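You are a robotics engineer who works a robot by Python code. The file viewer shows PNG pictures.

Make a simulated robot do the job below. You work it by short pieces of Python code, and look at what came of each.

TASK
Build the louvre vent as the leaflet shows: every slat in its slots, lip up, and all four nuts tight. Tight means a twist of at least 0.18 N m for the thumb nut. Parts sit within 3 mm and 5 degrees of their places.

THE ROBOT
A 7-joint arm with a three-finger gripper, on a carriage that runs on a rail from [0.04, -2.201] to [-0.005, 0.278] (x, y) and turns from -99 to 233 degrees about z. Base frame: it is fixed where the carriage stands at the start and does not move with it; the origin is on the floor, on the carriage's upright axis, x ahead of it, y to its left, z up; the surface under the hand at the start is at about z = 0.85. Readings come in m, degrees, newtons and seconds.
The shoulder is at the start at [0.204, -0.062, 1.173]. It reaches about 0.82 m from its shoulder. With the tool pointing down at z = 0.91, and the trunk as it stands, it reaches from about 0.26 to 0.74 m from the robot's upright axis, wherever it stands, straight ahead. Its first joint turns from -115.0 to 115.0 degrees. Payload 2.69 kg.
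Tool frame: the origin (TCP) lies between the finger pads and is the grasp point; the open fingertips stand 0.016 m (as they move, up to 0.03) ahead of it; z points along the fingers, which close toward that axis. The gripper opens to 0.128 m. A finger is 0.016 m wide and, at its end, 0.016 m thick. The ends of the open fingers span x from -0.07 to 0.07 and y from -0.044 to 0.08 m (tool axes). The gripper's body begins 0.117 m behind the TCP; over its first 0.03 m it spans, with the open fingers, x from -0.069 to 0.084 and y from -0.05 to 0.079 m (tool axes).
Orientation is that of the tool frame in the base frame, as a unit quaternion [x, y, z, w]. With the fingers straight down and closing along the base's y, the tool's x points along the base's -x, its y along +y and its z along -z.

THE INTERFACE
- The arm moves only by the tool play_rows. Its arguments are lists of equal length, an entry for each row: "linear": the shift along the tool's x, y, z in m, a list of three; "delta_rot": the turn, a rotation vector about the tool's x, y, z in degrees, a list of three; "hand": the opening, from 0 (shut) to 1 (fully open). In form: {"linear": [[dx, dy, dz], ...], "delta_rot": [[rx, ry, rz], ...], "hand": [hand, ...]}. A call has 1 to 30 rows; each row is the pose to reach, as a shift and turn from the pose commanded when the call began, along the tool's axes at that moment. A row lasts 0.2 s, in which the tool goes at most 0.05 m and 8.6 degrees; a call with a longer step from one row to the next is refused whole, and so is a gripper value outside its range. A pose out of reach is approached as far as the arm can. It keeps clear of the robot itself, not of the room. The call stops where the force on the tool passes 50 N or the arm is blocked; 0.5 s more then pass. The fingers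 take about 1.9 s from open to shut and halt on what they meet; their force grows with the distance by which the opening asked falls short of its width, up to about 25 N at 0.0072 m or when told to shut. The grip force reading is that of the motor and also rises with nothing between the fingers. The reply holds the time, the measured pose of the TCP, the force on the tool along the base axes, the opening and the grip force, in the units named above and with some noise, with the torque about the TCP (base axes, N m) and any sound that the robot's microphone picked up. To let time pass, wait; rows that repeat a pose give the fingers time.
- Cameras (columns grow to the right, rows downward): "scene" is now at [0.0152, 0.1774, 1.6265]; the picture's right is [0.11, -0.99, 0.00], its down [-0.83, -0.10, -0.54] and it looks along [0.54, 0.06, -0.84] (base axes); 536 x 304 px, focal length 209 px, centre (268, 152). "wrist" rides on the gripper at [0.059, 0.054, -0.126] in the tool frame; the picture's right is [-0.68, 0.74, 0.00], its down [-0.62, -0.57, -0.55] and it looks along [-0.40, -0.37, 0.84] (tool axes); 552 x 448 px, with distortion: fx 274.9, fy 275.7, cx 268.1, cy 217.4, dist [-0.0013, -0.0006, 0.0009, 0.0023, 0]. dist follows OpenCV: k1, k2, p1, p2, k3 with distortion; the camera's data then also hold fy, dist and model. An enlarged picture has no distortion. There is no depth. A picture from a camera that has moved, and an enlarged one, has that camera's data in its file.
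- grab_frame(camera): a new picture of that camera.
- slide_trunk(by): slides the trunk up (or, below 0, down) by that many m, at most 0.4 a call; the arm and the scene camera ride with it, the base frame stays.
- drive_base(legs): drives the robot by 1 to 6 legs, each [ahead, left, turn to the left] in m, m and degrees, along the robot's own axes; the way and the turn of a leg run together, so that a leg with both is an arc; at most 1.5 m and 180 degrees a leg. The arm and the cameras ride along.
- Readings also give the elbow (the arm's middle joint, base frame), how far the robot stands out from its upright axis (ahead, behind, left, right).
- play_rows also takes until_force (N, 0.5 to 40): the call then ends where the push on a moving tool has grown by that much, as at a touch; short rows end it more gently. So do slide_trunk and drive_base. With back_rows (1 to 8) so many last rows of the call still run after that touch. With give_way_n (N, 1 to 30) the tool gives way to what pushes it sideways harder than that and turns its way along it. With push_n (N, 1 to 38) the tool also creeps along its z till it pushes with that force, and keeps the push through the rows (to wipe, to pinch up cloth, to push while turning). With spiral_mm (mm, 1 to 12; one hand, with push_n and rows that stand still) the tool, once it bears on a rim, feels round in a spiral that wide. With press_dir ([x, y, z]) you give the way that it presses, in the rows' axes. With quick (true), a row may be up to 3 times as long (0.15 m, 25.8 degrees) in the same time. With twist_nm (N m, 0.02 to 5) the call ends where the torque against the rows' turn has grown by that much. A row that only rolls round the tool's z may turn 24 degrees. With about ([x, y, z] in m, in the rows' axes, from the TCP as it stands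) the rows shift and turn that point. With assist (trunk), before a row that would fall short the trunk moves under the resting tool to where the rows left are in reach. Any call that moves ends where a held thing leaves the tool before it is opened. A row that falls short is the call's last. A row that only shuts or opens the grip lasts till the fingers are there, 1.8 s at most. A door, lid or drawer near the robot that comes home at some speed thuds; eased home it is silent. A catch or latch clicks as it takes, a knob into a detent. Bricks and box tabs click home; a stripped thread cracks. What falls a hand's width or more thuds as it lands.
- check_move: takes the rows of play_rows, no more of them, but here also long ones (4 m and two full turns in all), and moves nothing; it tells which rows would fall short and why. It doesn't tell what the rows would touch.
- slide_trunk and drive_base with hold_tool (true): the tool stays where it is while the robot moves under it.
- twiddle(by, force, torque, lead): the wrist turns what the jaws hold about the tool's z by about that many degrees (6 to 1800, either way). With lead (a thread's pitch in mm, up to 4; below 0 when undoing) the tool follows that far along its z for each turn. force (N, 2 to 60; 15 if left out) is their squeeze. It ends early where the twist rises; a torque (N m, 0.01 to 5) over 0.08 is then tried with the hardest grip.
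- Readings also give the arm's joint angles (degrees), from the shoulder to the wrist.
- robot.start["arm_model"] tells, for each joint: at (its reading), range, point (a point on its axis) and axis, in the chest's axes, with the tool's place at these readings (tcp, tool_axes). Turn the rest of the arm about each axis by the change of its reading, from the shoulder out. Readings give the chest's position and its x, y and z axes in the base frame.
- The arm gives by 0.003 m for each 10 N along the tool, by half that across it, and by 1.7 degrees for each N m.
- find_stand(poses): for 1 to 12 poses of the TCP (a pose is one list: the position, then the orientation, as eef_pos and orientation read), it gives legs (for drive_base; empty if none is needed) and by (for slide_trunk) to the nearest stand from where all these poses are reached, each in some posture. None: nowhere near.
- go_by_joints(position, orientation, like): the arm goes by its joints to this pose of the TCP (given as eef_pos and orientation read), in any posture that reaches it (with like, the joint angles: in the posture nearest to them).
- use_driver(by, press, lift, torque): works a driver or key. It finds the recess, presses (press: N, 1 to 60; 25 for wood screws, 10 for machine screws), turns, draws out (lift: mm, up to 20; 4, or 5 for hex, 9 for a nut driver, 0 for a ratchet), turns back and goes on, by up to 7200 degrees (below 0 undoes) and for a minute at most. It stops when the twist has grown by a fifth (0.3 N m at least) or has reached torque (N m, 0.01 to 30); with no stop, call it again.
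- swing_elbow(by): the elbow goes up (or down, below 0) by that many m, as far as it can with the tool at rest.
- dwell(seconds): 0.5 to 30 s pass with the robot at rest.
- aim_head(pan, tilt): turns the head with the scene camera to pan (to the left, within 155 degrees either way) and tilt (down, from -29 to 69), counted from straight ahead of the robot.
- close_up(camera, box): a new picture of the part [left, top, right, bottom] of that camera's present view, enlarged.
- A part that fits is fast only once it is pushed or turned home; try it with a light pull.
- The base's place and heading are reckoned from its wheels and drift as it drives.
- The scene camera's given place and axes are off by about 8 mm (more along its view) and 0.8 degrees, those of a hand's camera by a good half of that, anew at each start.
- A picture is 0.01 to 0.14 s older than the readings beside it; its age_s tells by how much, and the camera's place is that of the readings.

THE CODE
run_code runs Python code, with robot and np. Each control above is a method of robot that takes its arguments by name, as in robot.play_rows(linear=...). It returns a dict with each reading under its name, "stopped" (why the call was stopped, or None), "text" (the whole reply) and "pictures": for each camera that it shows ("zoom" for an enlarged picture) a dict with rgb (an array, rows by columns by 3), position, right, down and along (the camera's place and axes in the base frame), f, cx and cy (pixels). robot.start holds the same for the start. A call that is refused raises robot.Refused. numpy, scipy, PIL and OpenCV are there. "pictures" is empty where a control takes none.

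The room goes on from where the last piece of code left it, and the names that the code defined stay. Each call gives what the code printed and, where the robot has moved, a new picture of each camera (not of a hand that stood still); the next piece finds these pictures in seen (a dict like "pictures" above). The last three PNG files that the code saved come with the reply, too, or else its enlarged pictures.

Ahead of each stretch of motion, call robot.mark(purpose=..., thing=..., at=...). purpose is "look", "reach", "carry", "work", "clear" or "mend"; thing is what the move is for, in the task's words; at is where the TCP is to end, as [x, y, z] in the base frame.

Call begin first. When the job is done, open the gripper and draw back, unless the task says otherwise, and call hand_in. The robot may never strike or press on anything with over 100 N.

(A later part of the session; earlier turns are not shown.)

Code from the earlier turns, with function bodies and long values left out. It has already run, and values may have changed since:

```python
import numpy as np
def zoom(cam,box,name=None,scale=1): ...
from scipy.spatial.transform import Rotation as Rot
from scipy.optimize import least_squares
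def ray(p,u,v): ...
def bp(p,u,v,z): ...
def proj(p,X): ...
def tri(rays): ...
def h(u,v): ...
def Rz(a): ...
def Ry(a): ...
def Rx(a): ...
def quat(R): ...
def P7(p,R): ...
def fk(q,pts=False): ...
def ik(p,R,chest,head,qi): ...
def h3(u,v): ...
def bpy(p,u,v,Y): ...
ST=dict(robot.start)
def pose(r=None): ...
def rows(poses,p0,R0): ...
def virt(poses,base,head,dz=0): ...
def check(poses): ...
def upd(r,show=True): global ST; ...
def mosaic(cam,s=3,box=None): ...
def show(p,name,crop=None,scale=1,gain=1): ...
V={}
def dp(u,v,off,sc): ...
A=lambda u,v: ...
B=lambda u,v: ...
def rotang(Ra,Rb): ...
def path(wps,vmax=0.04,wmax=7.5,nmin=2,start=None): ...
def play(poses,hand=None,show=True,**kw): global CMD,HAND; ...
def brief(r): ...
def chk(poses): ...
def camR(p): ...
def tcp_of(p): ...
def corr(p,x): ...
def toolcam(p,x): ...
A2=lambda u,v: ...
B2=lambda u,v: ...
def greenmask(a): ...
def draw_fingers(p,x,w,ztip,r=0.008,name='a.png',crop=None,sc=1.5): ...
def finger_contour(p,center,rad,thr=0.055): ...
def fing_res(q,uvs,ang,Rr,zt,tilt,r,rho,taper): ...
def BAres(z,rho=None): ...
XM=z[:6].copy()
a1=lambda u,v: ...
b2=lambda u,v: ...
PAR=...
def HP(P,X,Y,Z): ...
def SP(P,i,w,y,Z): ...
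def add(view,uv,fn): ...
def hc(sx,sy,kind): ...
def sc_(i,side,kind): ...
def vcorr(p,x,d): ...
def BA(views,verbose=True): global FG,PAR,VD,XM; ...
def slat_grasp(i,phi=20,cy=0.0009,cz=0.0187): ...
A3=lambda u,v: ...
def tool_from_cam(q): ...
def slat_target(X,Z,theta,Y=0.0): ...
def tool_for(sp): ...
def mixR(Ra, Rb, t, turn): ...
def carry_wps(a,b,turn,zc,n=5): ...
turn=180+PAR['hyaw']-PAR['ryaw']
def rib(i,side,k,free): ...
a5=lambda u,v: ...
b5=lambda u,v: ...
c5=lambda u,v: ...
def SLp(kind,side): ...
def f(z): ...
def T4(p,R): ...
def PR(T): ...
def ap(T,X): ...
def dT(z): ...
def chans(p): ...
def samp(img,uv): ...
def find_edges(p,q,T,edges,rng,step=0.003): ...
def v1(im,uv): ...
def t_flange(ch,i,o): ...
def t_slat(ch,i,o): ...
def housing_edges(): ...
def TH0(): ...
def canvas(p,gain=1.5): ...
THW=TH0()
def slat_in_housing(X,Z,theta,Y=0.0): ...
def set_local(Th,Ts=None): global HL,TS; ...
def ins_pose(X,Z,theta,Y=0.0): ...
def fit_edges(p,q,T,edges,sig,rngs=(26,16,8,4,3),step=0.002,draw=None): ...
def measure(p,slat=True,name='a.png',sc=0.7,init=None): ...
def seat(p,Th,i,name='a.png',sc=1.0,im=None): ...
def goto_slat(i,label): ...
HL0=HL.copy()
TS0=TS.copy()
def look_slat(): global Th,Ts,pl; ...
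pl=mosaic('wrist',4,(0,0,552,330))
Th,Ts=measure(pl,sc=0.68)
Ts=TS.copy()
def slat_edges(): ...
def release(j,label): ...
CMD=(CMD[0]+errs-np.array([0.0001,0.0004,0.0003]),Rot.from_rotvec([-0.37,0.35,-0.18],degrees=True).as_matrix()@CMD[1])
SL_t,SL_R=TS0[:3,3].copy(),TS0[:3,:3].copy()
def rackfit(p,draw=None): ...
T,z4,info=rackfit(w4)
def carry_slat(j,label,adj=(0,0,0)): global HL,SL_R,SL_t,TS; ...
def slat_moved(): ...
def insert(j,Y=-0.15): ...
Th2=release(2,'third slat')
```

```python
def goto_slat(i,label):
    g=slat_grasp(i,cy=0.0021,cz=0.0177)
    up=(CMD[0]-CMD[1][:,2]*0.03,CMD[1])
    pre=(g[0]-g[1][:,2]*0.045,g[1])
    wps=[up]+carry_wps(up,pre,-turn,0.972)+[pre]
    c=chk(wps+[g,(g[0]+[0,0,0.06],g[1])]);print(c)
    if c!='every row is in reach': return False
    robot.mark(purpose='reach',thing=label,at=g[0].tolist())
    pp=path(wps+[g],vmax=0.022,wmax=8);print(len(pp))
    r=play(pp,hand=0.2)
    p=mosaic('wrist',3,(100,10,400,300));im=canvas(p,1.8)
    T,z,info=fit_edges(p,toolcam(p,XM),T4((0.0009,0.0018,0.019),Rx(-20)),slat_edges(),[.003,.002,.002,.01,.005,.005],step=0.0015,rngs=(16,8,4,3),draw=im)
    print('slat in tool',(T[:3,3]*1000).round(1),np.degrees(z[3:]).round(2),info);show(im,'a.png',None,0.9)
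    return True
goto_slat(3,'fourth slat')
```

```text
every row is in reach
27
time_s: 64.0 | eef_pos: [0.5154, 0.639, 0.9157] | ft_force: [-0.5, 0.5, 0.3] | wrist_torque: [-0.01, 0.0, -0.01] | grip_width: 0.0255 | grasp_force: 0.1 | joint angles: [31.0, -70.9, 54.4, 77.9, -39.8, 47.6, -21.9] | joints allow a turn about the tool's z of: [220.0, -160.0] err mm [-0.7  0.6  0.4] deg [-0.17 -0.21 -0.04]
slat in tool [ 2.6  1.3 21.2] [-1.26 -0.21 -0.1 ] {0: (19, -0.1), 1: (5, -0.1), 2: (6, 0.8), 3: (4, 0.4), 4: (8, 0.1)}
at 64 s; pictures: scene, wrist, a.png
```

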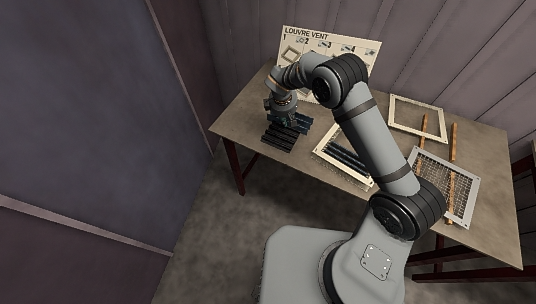

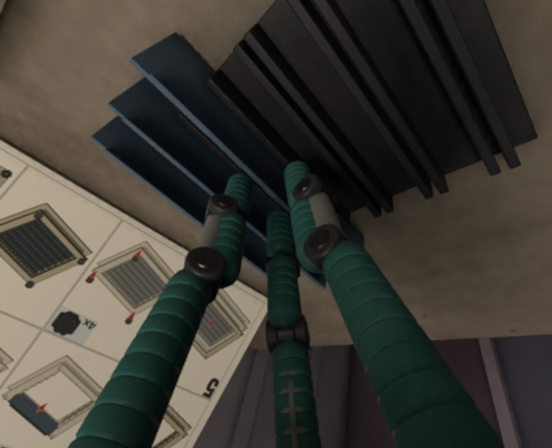

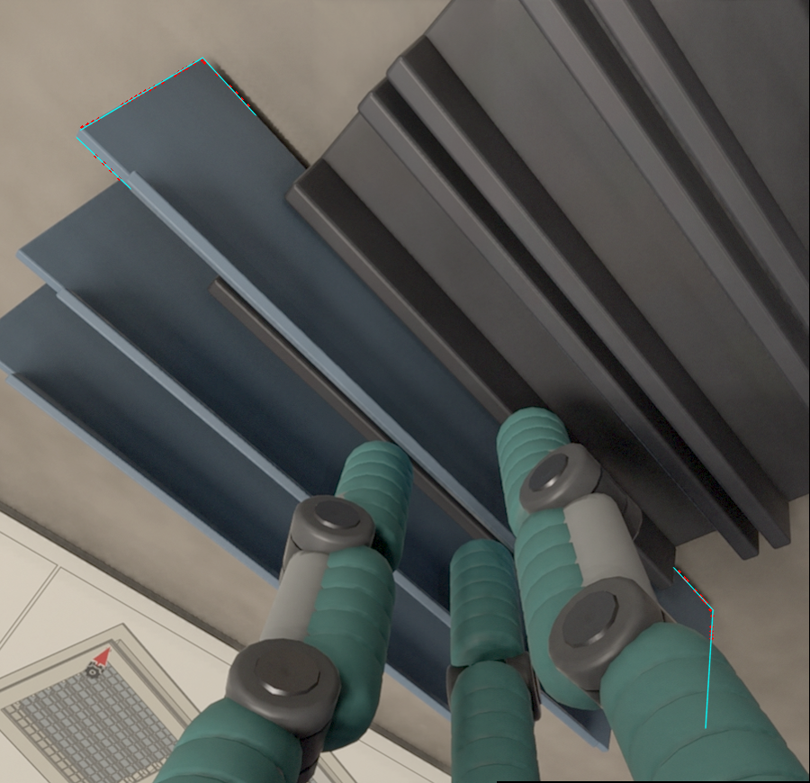

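```python
def carry_slat(j,label,adj=None):
    global HL,TS,SL_t,SL_R
    r=play([CMD] if adj is None else [(CMD[0]+CMD[1]@np.array(adj)/1000,CMD[1])]*3,hand=0.0)
    if not 0.010<r['grip_width']<0.015: print('odd grip');return
    p=mosaic('wrist',4,(100,20,372,310));T,z,info=rackfit(p);T=TS0@dT(z-z4);print('in hand',(T[:3,3]*1000).round(2),np.degrees(z[3:]-z4[3:]).round(2),info)
    X=j*PAR['pitch']*1000;TS=T;HL=HL0.copy();SL_t,SL_R=T[:3,3].copy(),T[:3,:3].copy()
    e=ins_pose(X-85.5,3.2,39,-0.1);hv=ins_pose(X-99,20,39,-0.1)
    l1=(CMD[0]+[0,0,0.025],CMD[1]);lift=(CMD[0]+[0,0,0.06],CMD[1])
    wps=[l1,lift]+carry_wps(lift,hv,turn,0.985)+[hv]
    c=chk(wps+[e,ins_pose(X-69.6,-16.8,39)]);print(c)
    if c!='every row is in reach': return
    robot.mark(purpose='carry',thing=label,at=ins_pose(X-69.6,-16.8,39)[0].tolist())
    mid=lambda t:(hv[0]*(1-t)+e[0]*t,e[1])
    pp=path(wps,vmax=0.032,wmax=8.3)+[mid(0.4),mid(0.75),e];print(len(pp))
    r=play(pp)
    return look_slat()
carry_slat(3,'fourth slat');
```

```text
time_s: 64.7 | eef_pos: [0.5153, 0.639, 0.9156] | ft_force: [0.0, -0.8, -0.5] | mean force: [0.06, -0.22, 0.16] | wrist_torque: [-0.02, 0.01, -0.01] | grip_width: 0.0125 | grasp_force: 24.8 | joint angles: [31.0, -70.9, 54.4, 77.9, -39.8, 47.6, -21.9] | joints allow a turn about the tool's z of: [220.0, -160.0] err mm [-0.8  0.6  0.3] deg [-0.17 -0.21 -0.04]
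in hand [ 2.58  1.67 20.2 ] [-0.65 -0.03  0.08] {0: (23, -0.1), 1: (28, -0.2), 2: (9, 0.8), 3: (4, 0.6), 4: (13, 0.2)}
every row is in reach
28
time_s: 70.8 | eef_pos: [0.4843, 0.3459, 0.9494] | ft_force: [0.5, 0.3, -0.6] | wrist_torque: [-0.01, 0.03, -0.02] | grip_width: 0.0125 | grasp_force: 25.5 | joint angles: [55.1, -74.3, 25.6, 133.0, -68.1, 20.0, -164.1] | joints allow a turn about the tool's z of: [220.0, -30.0] err mm [-0.4  1.5  0.4] deg [ 0.14 -0.36  0.11]
housing shift [ 1.16  1.46 -0.31] [0.01 0.   0.05] {4: (1, -0.0), 5: (1, -0.0)}
slat shift [ 0.09 -0.34  0.43] [-1.11 -0.76 -0.45] {0: (28, 0.0), 1: (11, -0.1), 2: (9, -0.0), 3: (7, -0.1)}
bottom corners in housing [[-4.6, 98.1, 1.7], [-5.4, -98.5, 4.9]] lean 40.5
at 71 s; pictures: scene, wrist, a.png
```

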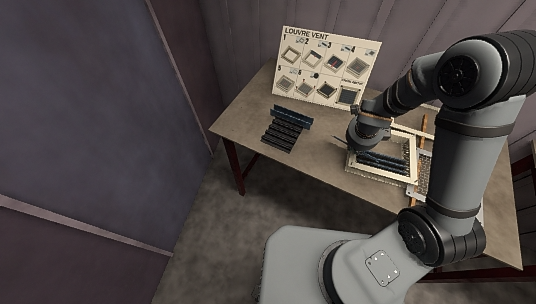

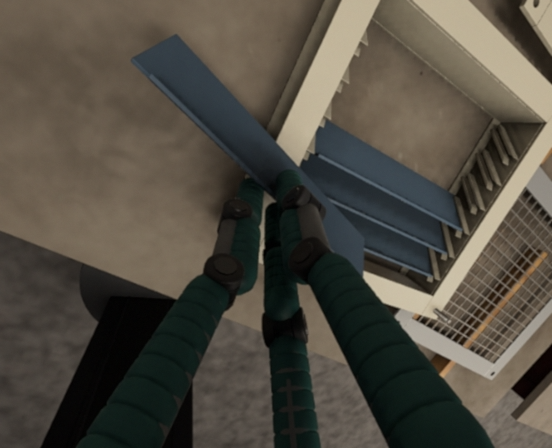

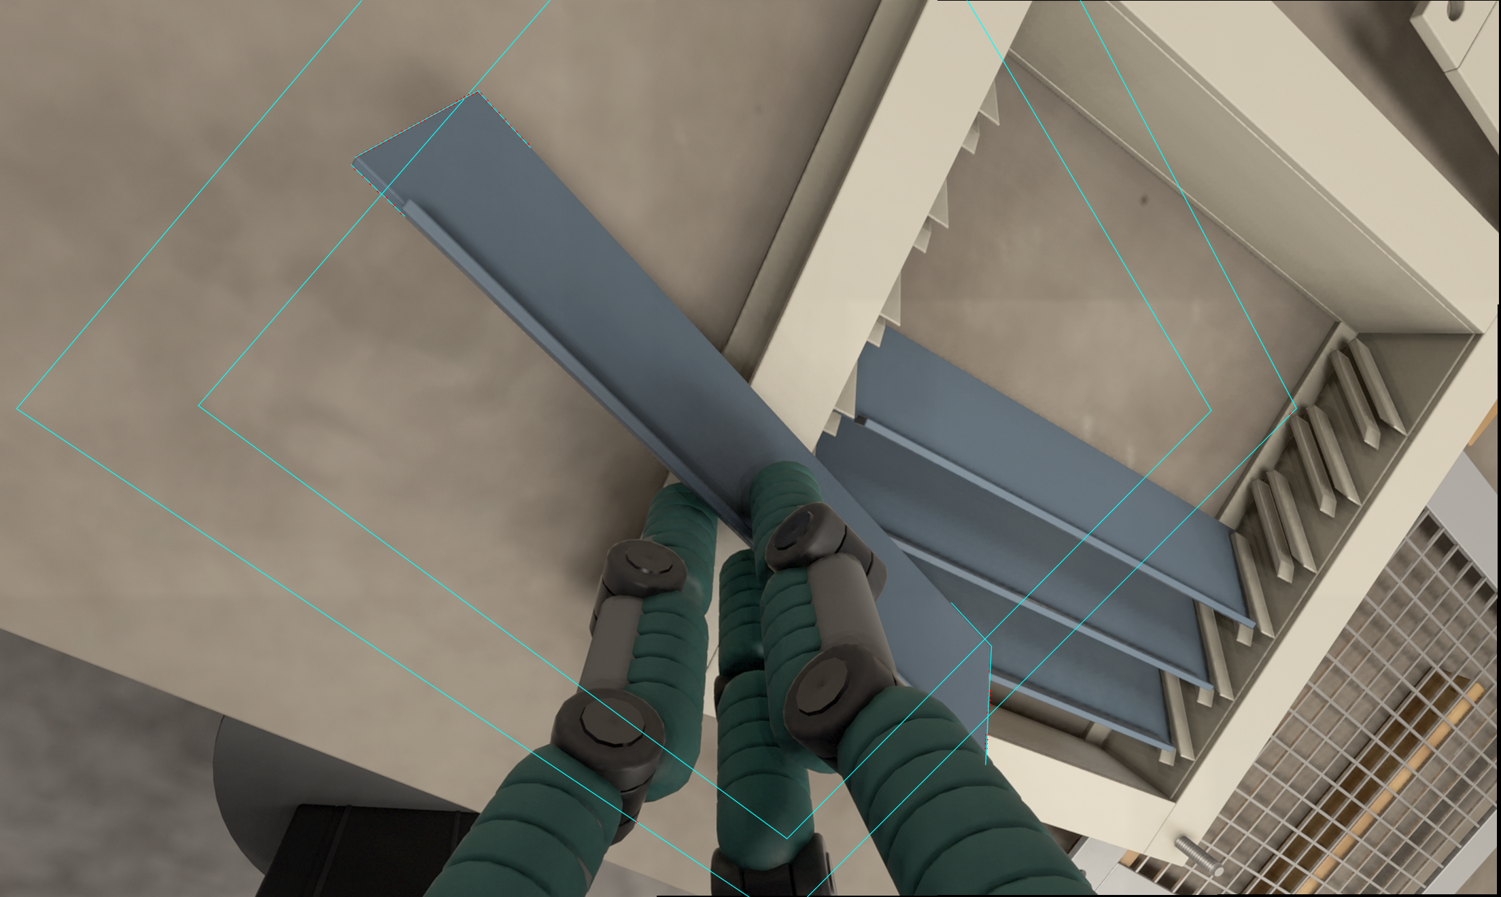

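```python
print(ST['text'])
sA=mosaic('scene',5,(310,95,500,235));show(sA,'a.png',None,1.5,1.3)
pm=mosaic('wrist',4,(230,0,552,400));show(pm,'b.png',None,0.9,1.3)
# lowest slat corner along the path that was just played
lift=(slat_grasp(3,cy=0.0021,cz=0.0177)[0]+[0,0,0.06],slat_grasp(3)[1]);hv=ins_pose(3*26.8-99,20,39)
for w in carry_wps(lift,hv,turn,0.985,10):
    c_=ap(T4(*w)@TS,[SLp('bn',1),SLp('bn',-1)]);print(c_.round(3).tolist())
```

```text
time_s: 70.8
eef_pos: [0.4843, 0.3459, 0.9494]
orientation: [0.751, 0.636, 0.117, 0.133]
ft_force: [0.5, 0.3, -0.6]
wrist_torque: [-0.01, 0.03, -0.02]
grip_width: 0.0125
grasp_force: 25.5
joint angles: [55.1, -74.3, 25.6, 133.0, -68.1, 20.0, -164.1]
elbow: [0.3004, 0.2833, 1.4143]
joints allow a turn about the tool's z of: [220.0, -30.0]
trunk travel left (down, up): [-0.789, 0.201]
robot x, y, heading: [-0.0061, 0.251, 21.7]
stands out: [0.544, 1.06, 0.272, 2.525]
chest position: [-0.0044, 0.245, 1.1719]
chest axes: [[0.9278, 0.3731, -0.0001], [-0.3731, 0.9278, -0.0001], [0.0001, 0.0002, 1.0]]
head pan, tilt: [6.5, 57.0]
[[0.548, 0.508, 0.933], [0.487, 0.694, 0.912]]
[[0.571, 0.488, 0.944], [0.461, 0.646, 0.904]]
[[0.59, 0.476, 0.953], [0.441, 0.593, 0.898]]
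[[0.602, 0.47, 0.959], [0.428, 0.537, 0.896]]
[[0.608, 0.467, 0.962], [0.423, 0.481, 0.896]]
[[0.606, 0.465, 0.962], [0.424, 0.425, 0.899]]
[[0.597, 0.464, 0.96], [0.433, 0.371, 0.905]]
[[0.58, 0.462, 0.954], [0.448, 0.322, 0.913]]
[[0.556, 0.455, 0.945], [0.468, 0.28, 0.923]]
at 71 s; pictures: a.png, b.png
```

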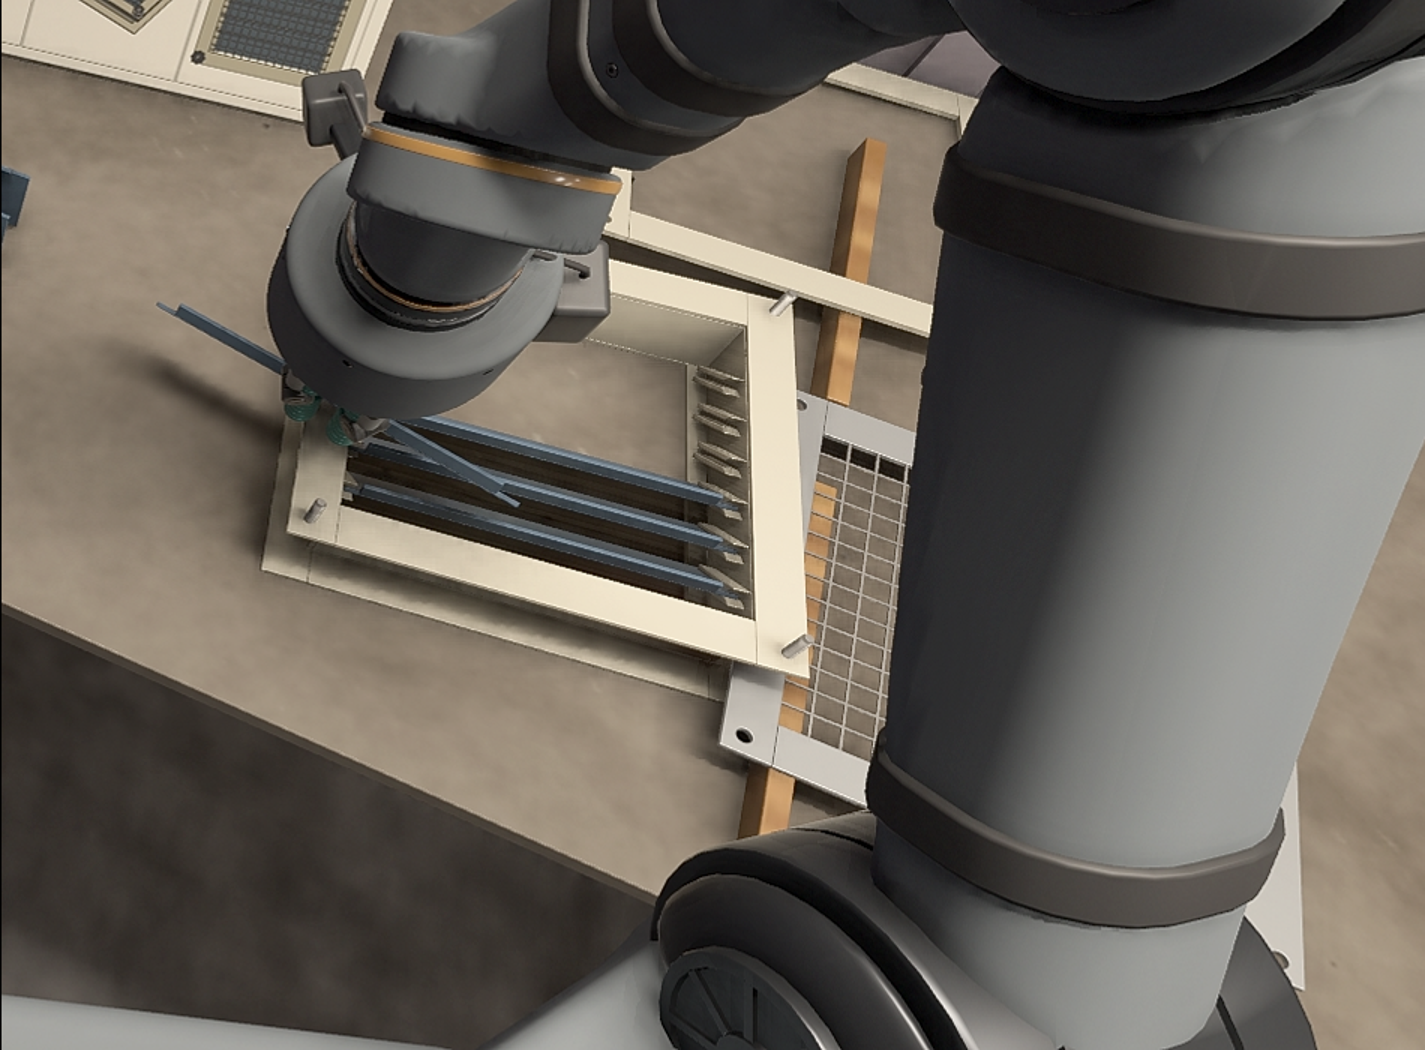

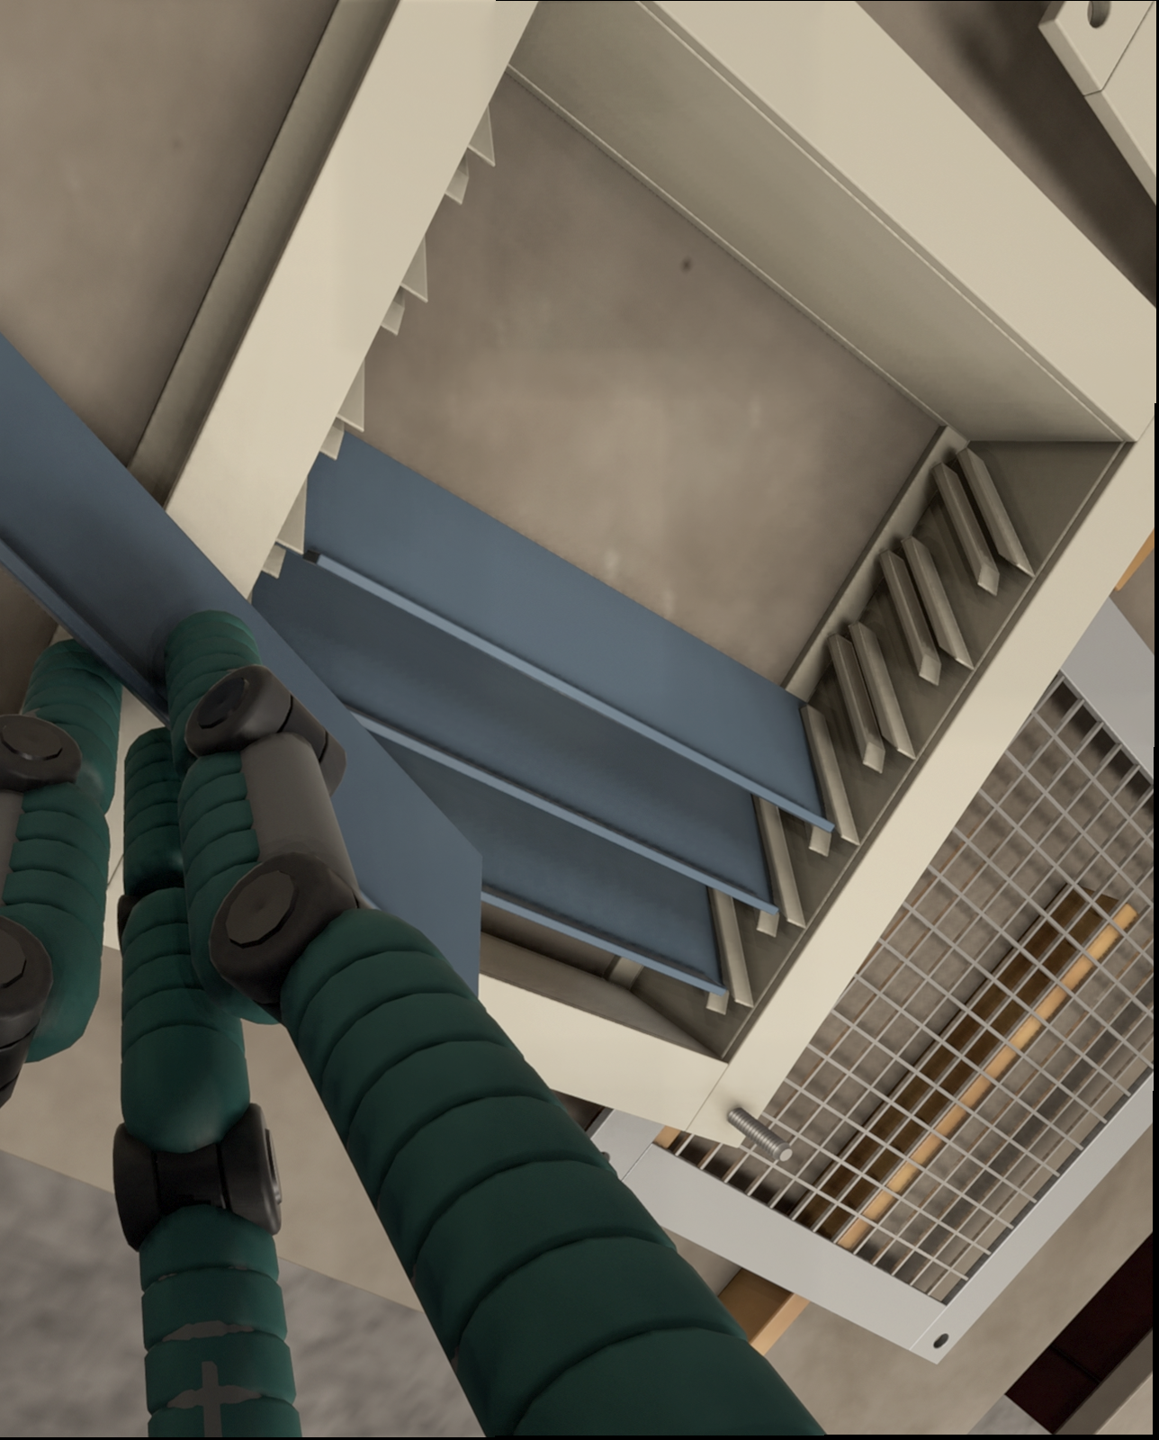

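```python
cm=corr(pm,XM)
FRi=bp(cm,*dp(1135,441,(0,0),0.9),PAR['hz']);NRi=bp(cm,*dp(726,1061,(0,0),0.9),PAR['hz'])
d=FRi-NRi;yw=np.degrees(np.arctan2(d[1],d[0]));cc=(FRi+NRi)/2+Rz(yw)@np.array([0,PAR['hb']-PAR['hw'],0]);print(cc,yw,np.linalg.norm(d))
THW_orig=THW.copy();THW=T4(cc,Rz(yw))
Th,_=measure(pl,slat=False,sc=0.68)
print((T4(*CMD)@Th)[:3,3],Rot.from_matrix((T4(*CMD)@Th)[:3,:3]).as_rotvec(degrees=True))
```

```text
[0.5725 0.2403 0.8949] 9.390968420874477 0.18791703109501015
housing shift [-0.41 -1.53 -0.59] [-0.11  0.04  0.25] {0: (33, 0.5), 1: (22, 0.5), 2: (52, 1.1), 3: (35, 0.6), 4: (32, 0.2), 5: (56, 0.9), 6: (41, 0.6), 7: (20, 0.6)}
[0.5734 0.2356 0.8939] [-0.0914  0.2187  9.6361]
at 71 s; pictures: a.png
```

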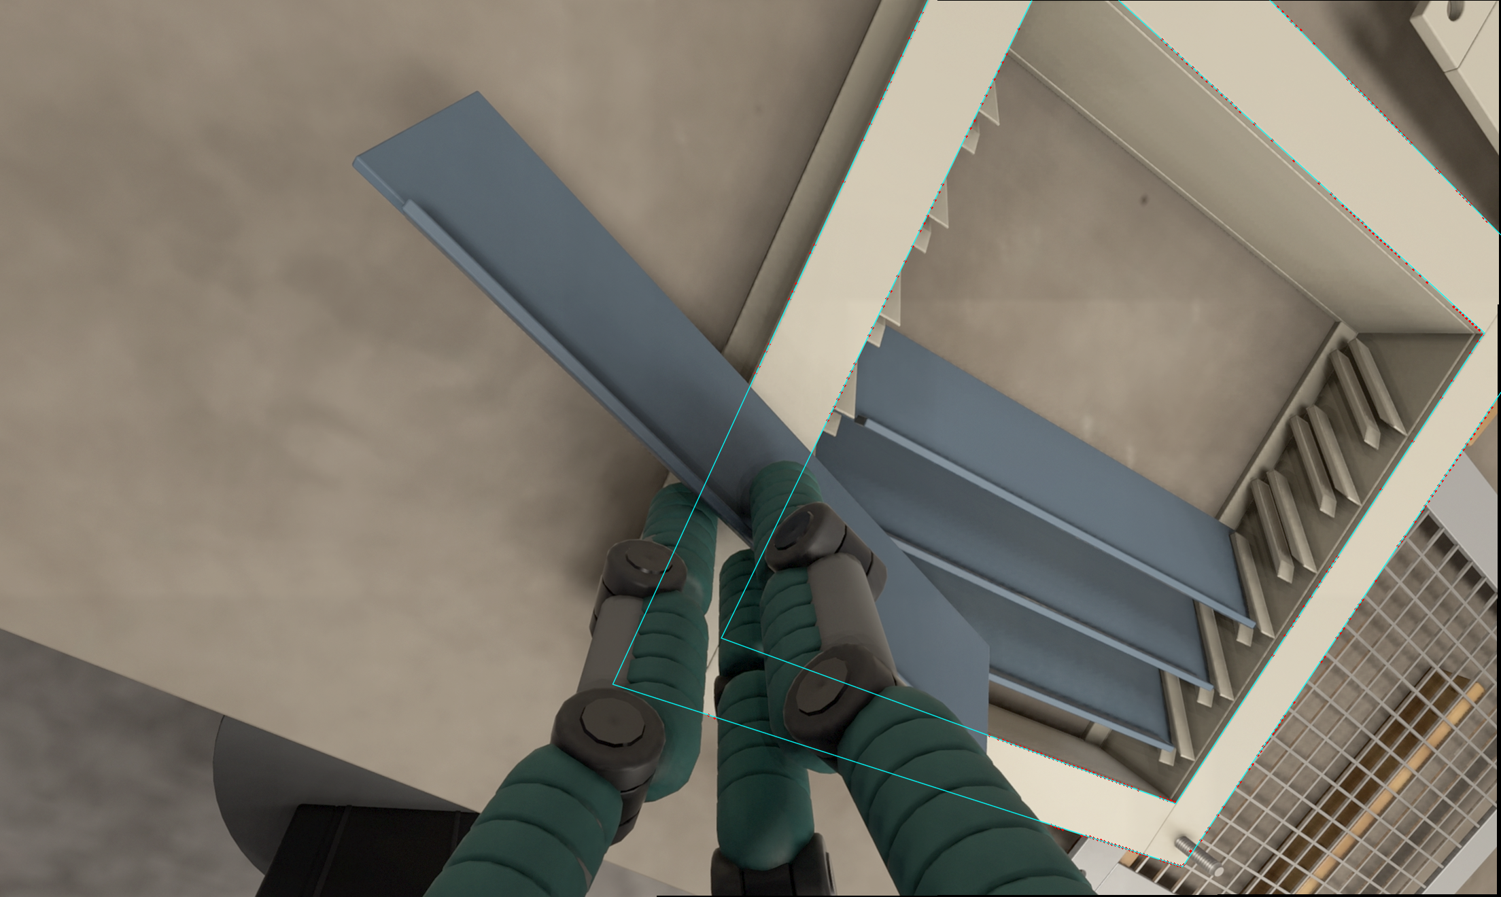

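```python
THW=T4(*tcp_of(pl))@Th
Tn,z,info=fit_edges(pl,toolcam(pl,XM),TS,slat_edges(),[.003,.0006,.001,.05,.02,.01],step=0.001);print(z[:3]*1000,np.degrees(z[3:]),info)
set_local(Th,Tn);X=3*26.8
up=(CMD[0]+[-0.003,0,0.03],CMD[1])
for th in (39,42):
    hv=ins_pose(X-110,33,th);e=ins_pose(X-85.5,3.2,th);f_=ins_pose(X-69.6,-16.8,th)
    print(th,hv[0],chk([up,hv,e,f_]))
    ch=np.array(ST['chest position']);hd=np.degrees(np.arctan2(0.3731,0.9278))
    for q1 in (55,70,85):
        qi=np.array(ST['joint angles']);qi[0]=q1;qi[1]-=(q1-55)*0.9
        print(ik(e[0],e[1],ch,hd,qi))
```

```text
[ 0.1268 -0.4021  0.5394] [-1.1443 -0.7769 -0.4781] {0: (42, 0.0), 1: (12, 0.1), 2: (13, -0.1), 3: (10, -0.1)}
39 [0.5097 0.2217 0.9793] would fall short: row 2 (row 2: joint 4, 7 at its end (1 is at the shoulder); short by 0.095 m and 15.0 degrees; another posture of the arm reaches the last pose; with assist the robot looks for a place from which the rows are in reach)
(array([  47.395 ,  -26.7651,   22.7759,  137.8632, -105.9999,   -4.5399, -169.4778]), 0.0026799046921212213)
(array([  48.4087,  -28.3326,   22.9171,  137.5392, -108.9379,   -4.4053, -166.0773]), 0.0032590611760134865)
(array([  49.2808,  -29.6724,   23.0446,  137.2465, -111.721 ,   -4.306 , -162.8964]), 0.003794047209436513)
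42 [0.507  0.2213 0.9774] every row is in reach
(array([  70.4881,  -59.4845,   27.085 ,  131.2843,  -96.2932,   -0.7583, -172.    ]), 0.00023657085175821647)
(array([  70.4891,  -59.4856,   27.0853,  131.284 ,  -96.2931,   -0.7582, -172.    ]), 0.000711907325558105)
(array([  70.49  ,  -59.4868,   27.0855,  131.2836,  -96.2929,   -0.7581, -172.    ]), 0.0012232278731353595)
at 71 s; pictures: scene, wrist
```

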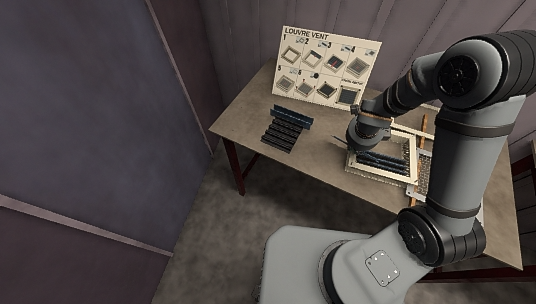

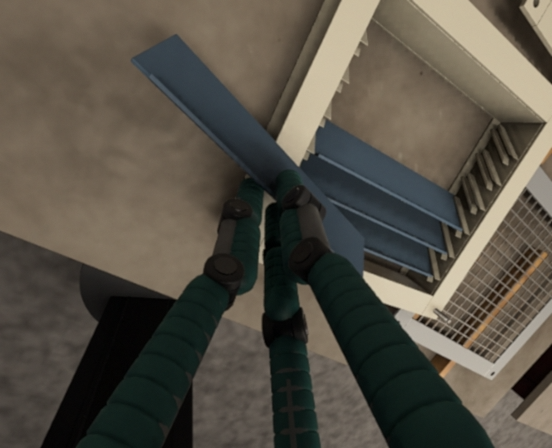

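```python
e=ins_pose(X-85.5,3.2,39)
for by in (0.1,0.05,0.0,-0.05):
    chs=np.array([-0.0044+(0.245-by)*0.018,by,1.172])
    qi=np.array(ST['joint angles'])
    q_,er=ik(e[0],e[1],chs,hd,qi);print(by,q_.round(0),round(er,2))
    sh=chs-ch;sh[2]=0
    print(chk([(p-sh,R) for p,R in [(CMD[0]+sh+[0,0,0.04],CMD[1]),ins_pose(X-115,40,39),e,ins_pose(X-69.6,-16.8,39)]]))
```

```text
0.1 [  19.  -15.   22.  139.  -91.    2. -172.] 0.01
would fall short: row 1, 2 (row 1: joint 4, 7 at its end (1 is at the shoulder); short by 0.008 m and 0.0 degrees; another posture of the arm reaches the last pose; with assist the robot looks for a place from which the rows are in reach)
0.05 [   3.    0.   23.  138.  -90.    2. -172.] 1.97
would fall short: row 1, 2, 3 (row 1: joint 4, 7 at its end (1 is at the shoulder); short by 0.008 m and 0.0 degrees; another posture of the arm reaches the last pose; with assist the robot looks for a place from which the rows are in reach)
0.0 [  -2.   -3.   25.  135.  -85.    5. -172.] 5.81
would fall short: row 1, 2, 3, 4 (row 1: joint 4, 7 at its end (1 is at the shoulder); short by 0.008 m and 0.0 degrees; another posture of the arm reaches the last pose; with assist the robot looks for a place from which the rows are in reach)
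-0.05 [  -6.   -5.   28.  131.  -80.    8. -172.] 10.59
would fall short: row 1, 2, 3, 4 (row 1: joint 4, 7 at its end (1 is at the shoulder); short by 0.008 m and 0.0 degrees; another posture of the arm reaches the last pose; with assist the robot looks for a place from which the rows are in reach)
at 71 s; pictures: scene, wrist
```

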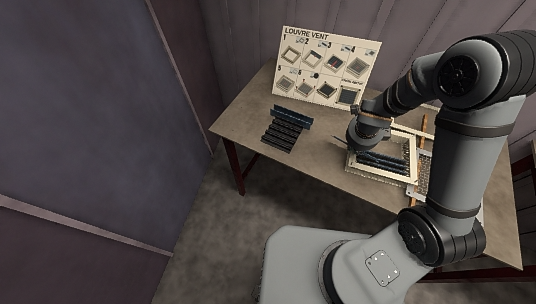

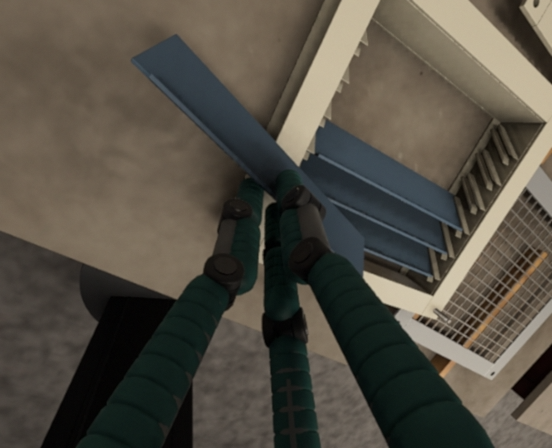

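```python
def ik6(p,R,chest,head,q1,qi):
    Rc=Rz(head);pl_=Rc.T@(np.array(p)-chest);Rl=Rc.T@R
    def f(x):
        T=fk(np.r_[q1,x]);return np.r_[(T[:3,3]-pl_)*1000,Rot.from_matrix(T[:3,:3]@Rl.T).as_rotvec()*200]
    s=least_squares(f,qi[1:],method='lm');q=np.r_[q1,s.x]
    if q[5]<0: q[4]+=180;q[5]*=-1;q[6]+=180
    q[4]=(q[4]+180)%360-180;q[6]=(q[6]+180)%360-180
    return q,np.linalg.norm(s.fun)
def scan(P,chest,head,q1s=(-30,0,30,60,90),qi=None):
    for q1 in q1s:
        q_,er=ik6(P[0],P[1],np.array(chest),head,q1,np.array([q1,-q1*1.3,25,130,-40,30,-160.]) if qi is None else np.r_[q1,-q1*1.3,qi[2:]])
        print('   ',q_.round(0),round(er,1))
for by in (0.245,0.1,0.0,-0.08):
    print(by);scan(e,(-0.0044+(0.245-by)*0.018,by,1.172),hd)
```

```text
0.245
    [-30.  84.  35. 111.  40.  28.  26.] 0.0
    [  0.  48.  25. 132.  60.  16.   5.] 0.0
    [ 30.   1.  22. 141.  87.   8. -11.] 0.0
    [ 60. -45.  25. 133.  25.   5.  61.] 0.0
    [ 90. -82.  34. 113.  -5.  17.  91.] 0.0
0.1
    [-30.  60.  28. 126.  41.  12.  39.] 0.0
    [  0.  16.  22. 139.  87.   3.   1.] 0.0
    [ 30. -32.  23. 136. -62.   5. 163.] 0.0
    [ 60. -72.  31. 119. -32.  16. 136.] 0.0
    [  90. -102.   42.   94.  -23.   31.  119.] 0.0
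0.0
    [-30.  40.  28. 126.   2.   9.  86.] 0.0
    [  0.  -5.  25. 132. -47.   7. 150.] 0.0
    [ 30. -49.  30. 122. -41.  16. 152.] 0.0
    [ 60. -84.  40. 100. -31.  30. 139.] 0.0
    [  90. -113.   54.   69.  -27.   49.  122.] 0.0
-0.08
    [-30.  26.  31. 119. -22.  14. 120.] 0.0
    [  0. -18.  30. 121. -39.  17. 149.] 0.0
    [ 30. -59.  37. 106. -35.  28. 148.] 0.0
    [ 60. -92.  50.  78. -31.  46. 135.] 0.0
    [  90. -119.   78.   16.  -36.   84.  109.] 1.6
at 71 s; pictures: none, as the robot has not moved
```

```python
def slat_low(P): return ap(T4(*P)@TS,[SLp('bn',1),SLp('bn',-1),SLp('bf',1),SLp('bf',-1),SLp('tf',1),SLp('tf',-1)])[:,2].min()
for dz in (-0.1,-0.15):
    print(dz);scan(e,(-0.0044,0.245,1.172+dz),hd,(30,50,70,90))
hv=ins_pose(X-110,33,39);top=(hv[0]+[0,0,0.12],hv[1])
p0,R0=CMD
wps=[(p0+[0.008,0,0.03],R0@Rz(6)),(p0+[0.025,-0.015,0.075],R0@Rz(30))]
for t in np.linspace(0,1,7)[1:-1]:
    R=mixR(R0,top[1],t,0);R=mixR(R0,top[1],t,-340.8)
    Rr=R0@Rz(30+t*310.8);za=R0[:,2]*(1-t)+top[1][:,2]*t;za/=np.linalg.norm(za)
    Rr=Rot.from_rotvec(np.cross(Rr[:,2],za)).as_matrix()@Rr
    wps.append((wps[1][0]*(1-t)+top[0]*t,Rr))
wps.append(top)
print([round(rotang(a[1],b[1])) for a,b in zip(wps,wps[1:])])
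pp=path(wps,vmax=0.025,wmax=8.3);print(len(pp),np.round([slat_low(P) for P in pp],3))
print(chk(wps))
```

```text
-0.1
    [ 30.   1.   4. 131.   7.  33.  50.] 0.0
    [ 50. -31.   6. 128.  -1.  32.  69.] 0.0
    [ 70. -59.  13. 119.  -7.  34.  81.] 0.0
    [ 90. -82.  22. 105. -11.  40.  84.] 0.0
-0.15
    [ 30.   1.  -1. 124.  -2.  48.  51.] 0.0
    [ 50. -31.   1. 121.  -7.  46.  67.] 0.0
    [ 70. -59.   8. 112. -11.  48.  78.] 0.0
    [ 90. -82.  18.  98. -14.  53.  80.] 0.0
[24, 52, 52, 52, 52, 52, 53]
44 [0.903 0.921 0.937 0.95  0.956 0.955 0.954 0.952 0.95  0.949 0.949 0.95  0.951 0.954 0.957 0.961 0.965 0.97  0.976 0.982 0.989 0.993 0.99  0.988
 0.985 0.983 0.982 0.981 0.981 0.982 0.983 0.986 0.989 0.992 0.997 1.002 1.007 1.013 1.02  1.026 1.033 1.04  1.045 1.046]
would fall short: row 2, 3, 5 (row 2: joint 7 at its end (1 is at the shoulder); short by 0.041 m and 19.0 degrees; another posture of the arm reaches the last pose; with assist the robot looks for a place from which the rows are in reach)
at 71 s; pictures: scene, wrist
```

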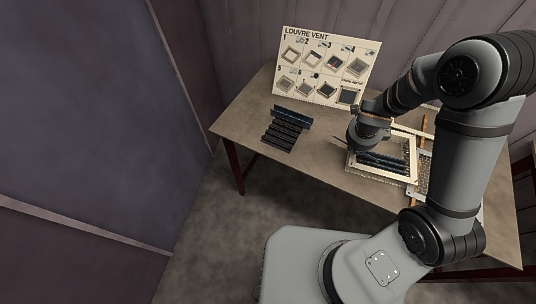

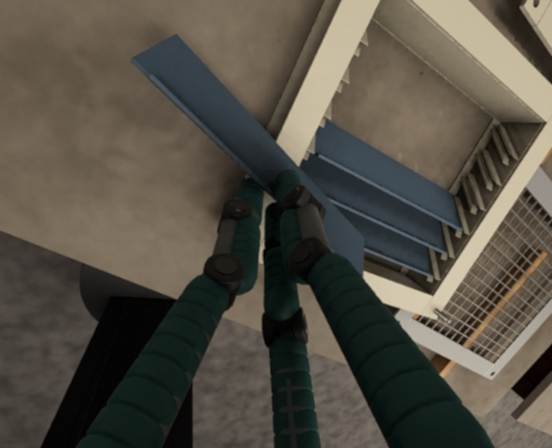

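```python
def rollR(a,t):
    Rr=R0@Rz(a);za=R0[:,2]*(1-t)+top[1][:,2]*t;za/=np.linalg.norm(za)
    return Rot.from_rotvec(np.cross(Rr[:,2],za)).as_matrix()@Rr
wps=[(p0+[0.003,0,0.018],rollR(5,0)),(p0+[0.008,0.003,0.045],rollR(35,0)),(p0+[0.012,0.003,0.07],rollR(75,0))]
for t in np.linspace(0,1,6)[1:-1]:
    wps.append((wps[2][0]*(1-t)+top[0]*t,rollR(75+t*266,t)))
wps.append(top)
print([round(rotang(a[1],b[1])) for a,b in zip(wps,wps[1:])])
pp=path(wps,vmax=0.025,wmax=8.3);print(len(pp),np.round([slat_low(P) for P in pp],3))
print(chk(wps));print(chk(pp[:30]))
```

```text
[30, 40, 53, 53, 53, 53, 54]
44 [0.904 0.916 0.92  0.922 0.923 0.925 0.927 0.929 0.931 0.932 0.934 0.936 0.938 0.94  0.944 0.948 0.953 0.959 0.965 0.971 0.978 0.984 0.981 0.979
 0.977 0.976 0.975 0.974 0.975 0.976 0.978 0.98  0.984 0.988 0.993 0.998 1.004 1.011 1.018 1.025 1.032 1.04  1.045 1.046]
would fall short: row 5 (row 5: joint 7 at its end (1 is at the shoulder); short by 0.022 m and 219.0 degrees; another posture of the arm reaches the last pose; with assist the robot looks for a place from which the rows are in reach)
would fall short: row 24 (row 24: joint 7 at its end (1 is at the shoulder); short by 0.003 m and 224.0 degrees; another posture of the arm reaches the last pose; with assist the robot looks for a place from which the rows are in reach)
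at 71 s; pictures: scene, wrist
```

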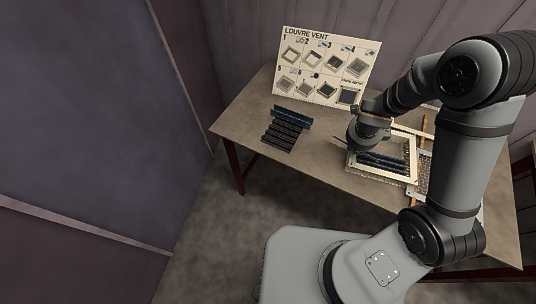

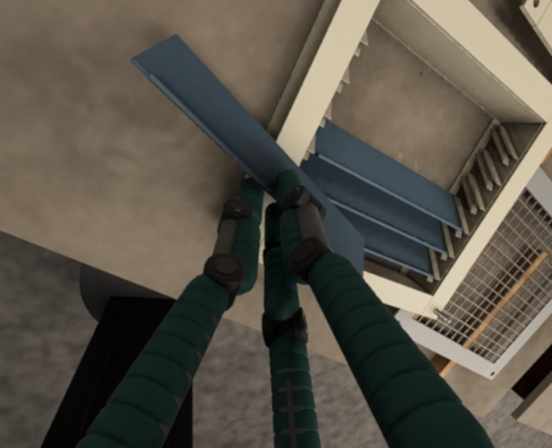

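```python
def rows(poses,p0,R0):
    lin=[(R0.T@(np.array(p)-p0)).tolist() for p,R in poses];rot=[];prev=np.zeros(3)
    for p,R in poses:
        v=np.degrees(Rot.from_matrix(R0.T@R).as_rotvec());n=np.linalg.norm(v)
        if n>1:
            w=v*(1-360/n)
            if np.linalg.norm(w-prev)<np.linalg.norm(v-prev): v=w
        rot.append(v.tolist());prev=v
    return lin,rot
print(chk(wps[:-1]));print(chk(wps[:-1]+[(top[0],rollR(325,1))]))
print(chk(pp[:30]))
```

```text
every row is in reach
every row is in reach
every row is in reach
at 71 s; pictures: scene, wrist
```

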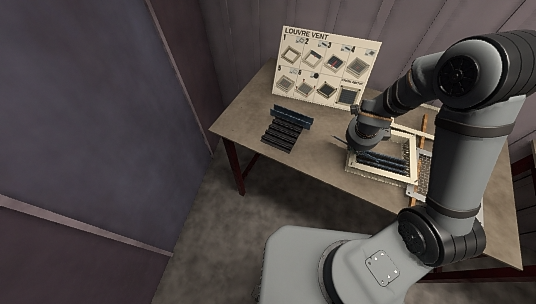

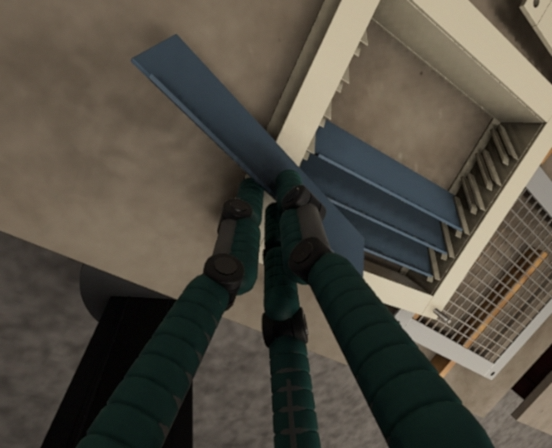

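```python
robot.mark(purpose='mend',thing='fourth slat',at=ins_pose(X-69.6,-16.8,39)[0].tolist())
print(rotang(CMD[1],pp[21][1]),rotang(pp[21][1],pp[-1][1]))
r=play(pp[:22])
if not r['stopped']:
    c=chk(pp[22:]);print(c)
    if c=='every row is in reach': r=play(pp[22:])
```

```text
170.85661821380202 171.1464717931119
time_s: 75.6 | eef_pos: [0.5003, 0.3022, 1.049] | ft_force: [-0.1, -0.3, -1.0] | wrist_torque: [-0.01, 0.02, -0.01] | grip_width: 0.0125 | grasp_force: 24.6 | joint angles: [54.1, -60.9, 6.2, 128.6, -28.5, 34.7, -54.7] | joints allow a turn about the tool's z of: [290.0, -110.0] err mm [-1.1  0.1  1.1] deg [-0.27 -0.18  0.25]
every row is in reach
time_s: 80.5 | eef_pos: [0.5091, 0.2234, 1.099] | ft_force: [-0.7, -0.1, -0.9] | wrist_torque: [0.02, 0.01, 0.0] | grip_width: 0.0125 | grasp_force: 24.7 | joint angles: [47.6, -26.9, -4.2, 126.6, -6.3, 45.9, 65.9] | joints allow a turn about the tool's z of: [140.0, -250.0] err mm [-0.6  1.7 -0.3] deg [-0.24 -0.04 -0.01]
at 80 s; pictures: scene, wrist
```

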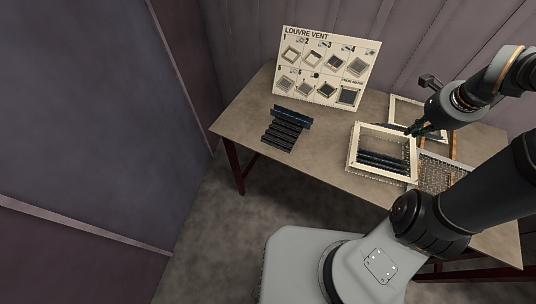

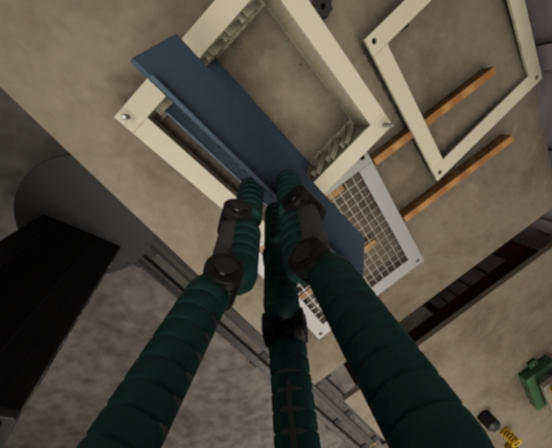

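```python
V['w8']=mosaic('wrist',4,(90,0,552,350));w8=V['w8']
Th,Ts=measure(w8,sc=0.8)
print(ST['trunk travel left (down, up)'],(T4(*CMD)@Th)[:3,3],Rot.from_matrix((T4(*CMD)@Th)[:3,:3]).as_rotvec(degrees=True))
def trunk(by,**kw):
    global CMD
    z0=np.array(ST['trunk travel left (down, up)'])[0]
    r=upd(robot.slide_trunk(by=by,**kw),False);dz=z0-np.array(r['trunk travel left (down, up)'])[0]
    if not kw.get('hold_tool'): CMD=(CMD[0]+[0,0,dz],CMD[1])
    print(brief(r),'dz',dz,'err',((pose()[0]-CMD[0])*1000).round(1));return r
set_local(Th,Ts)
r=trunk(-0.115)
```

```text
housing shift [-1.09 -1.09  0.63] [-0.07 -0.02 -0.19] {0: (80, 0.2), 1: (31, 0.4), 2: (73, 0.5), 3: (49, 0.1), 4: (54, 0.2), 5: (48, 0.2), 6: (42, 0.6), 7: (51, 0.0)}
slat shift [-0.22 -0.15  0.06] [-0.9  -0.45 -0.23] {0: (24, -0.0), 1: (13, 0.0), 2: (7, 0.0), 3: (5, -0.0), 4: (11, -0.0)}
bottom corners in housing [[-29.8, 97.6, 152.5], [-29.6, -99.1, 151.9]] lean 38.7
[-0.789, 0.201] [0.5729 0.2367 0.8952] [0.1677 0.1653 9.5956]
time_s: 82.4 | eef_pos: [0.51, 0.2223, 0.984] | ft_force: [-0.5, 0.3, -1.0] | wrist_torque: [-0.03, 0.0, 0.0] | grip_width: 0.0125 | grasp_force: 25.5 | joint angles: [48.3, -28.1, -3.9, 126.5, -6.5, 45.5, 66.6] dz -0.11499999999999999 err [ 0.3  0.6 -0.3]
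at 82 s; pictures: scene, wrist, a.png
```

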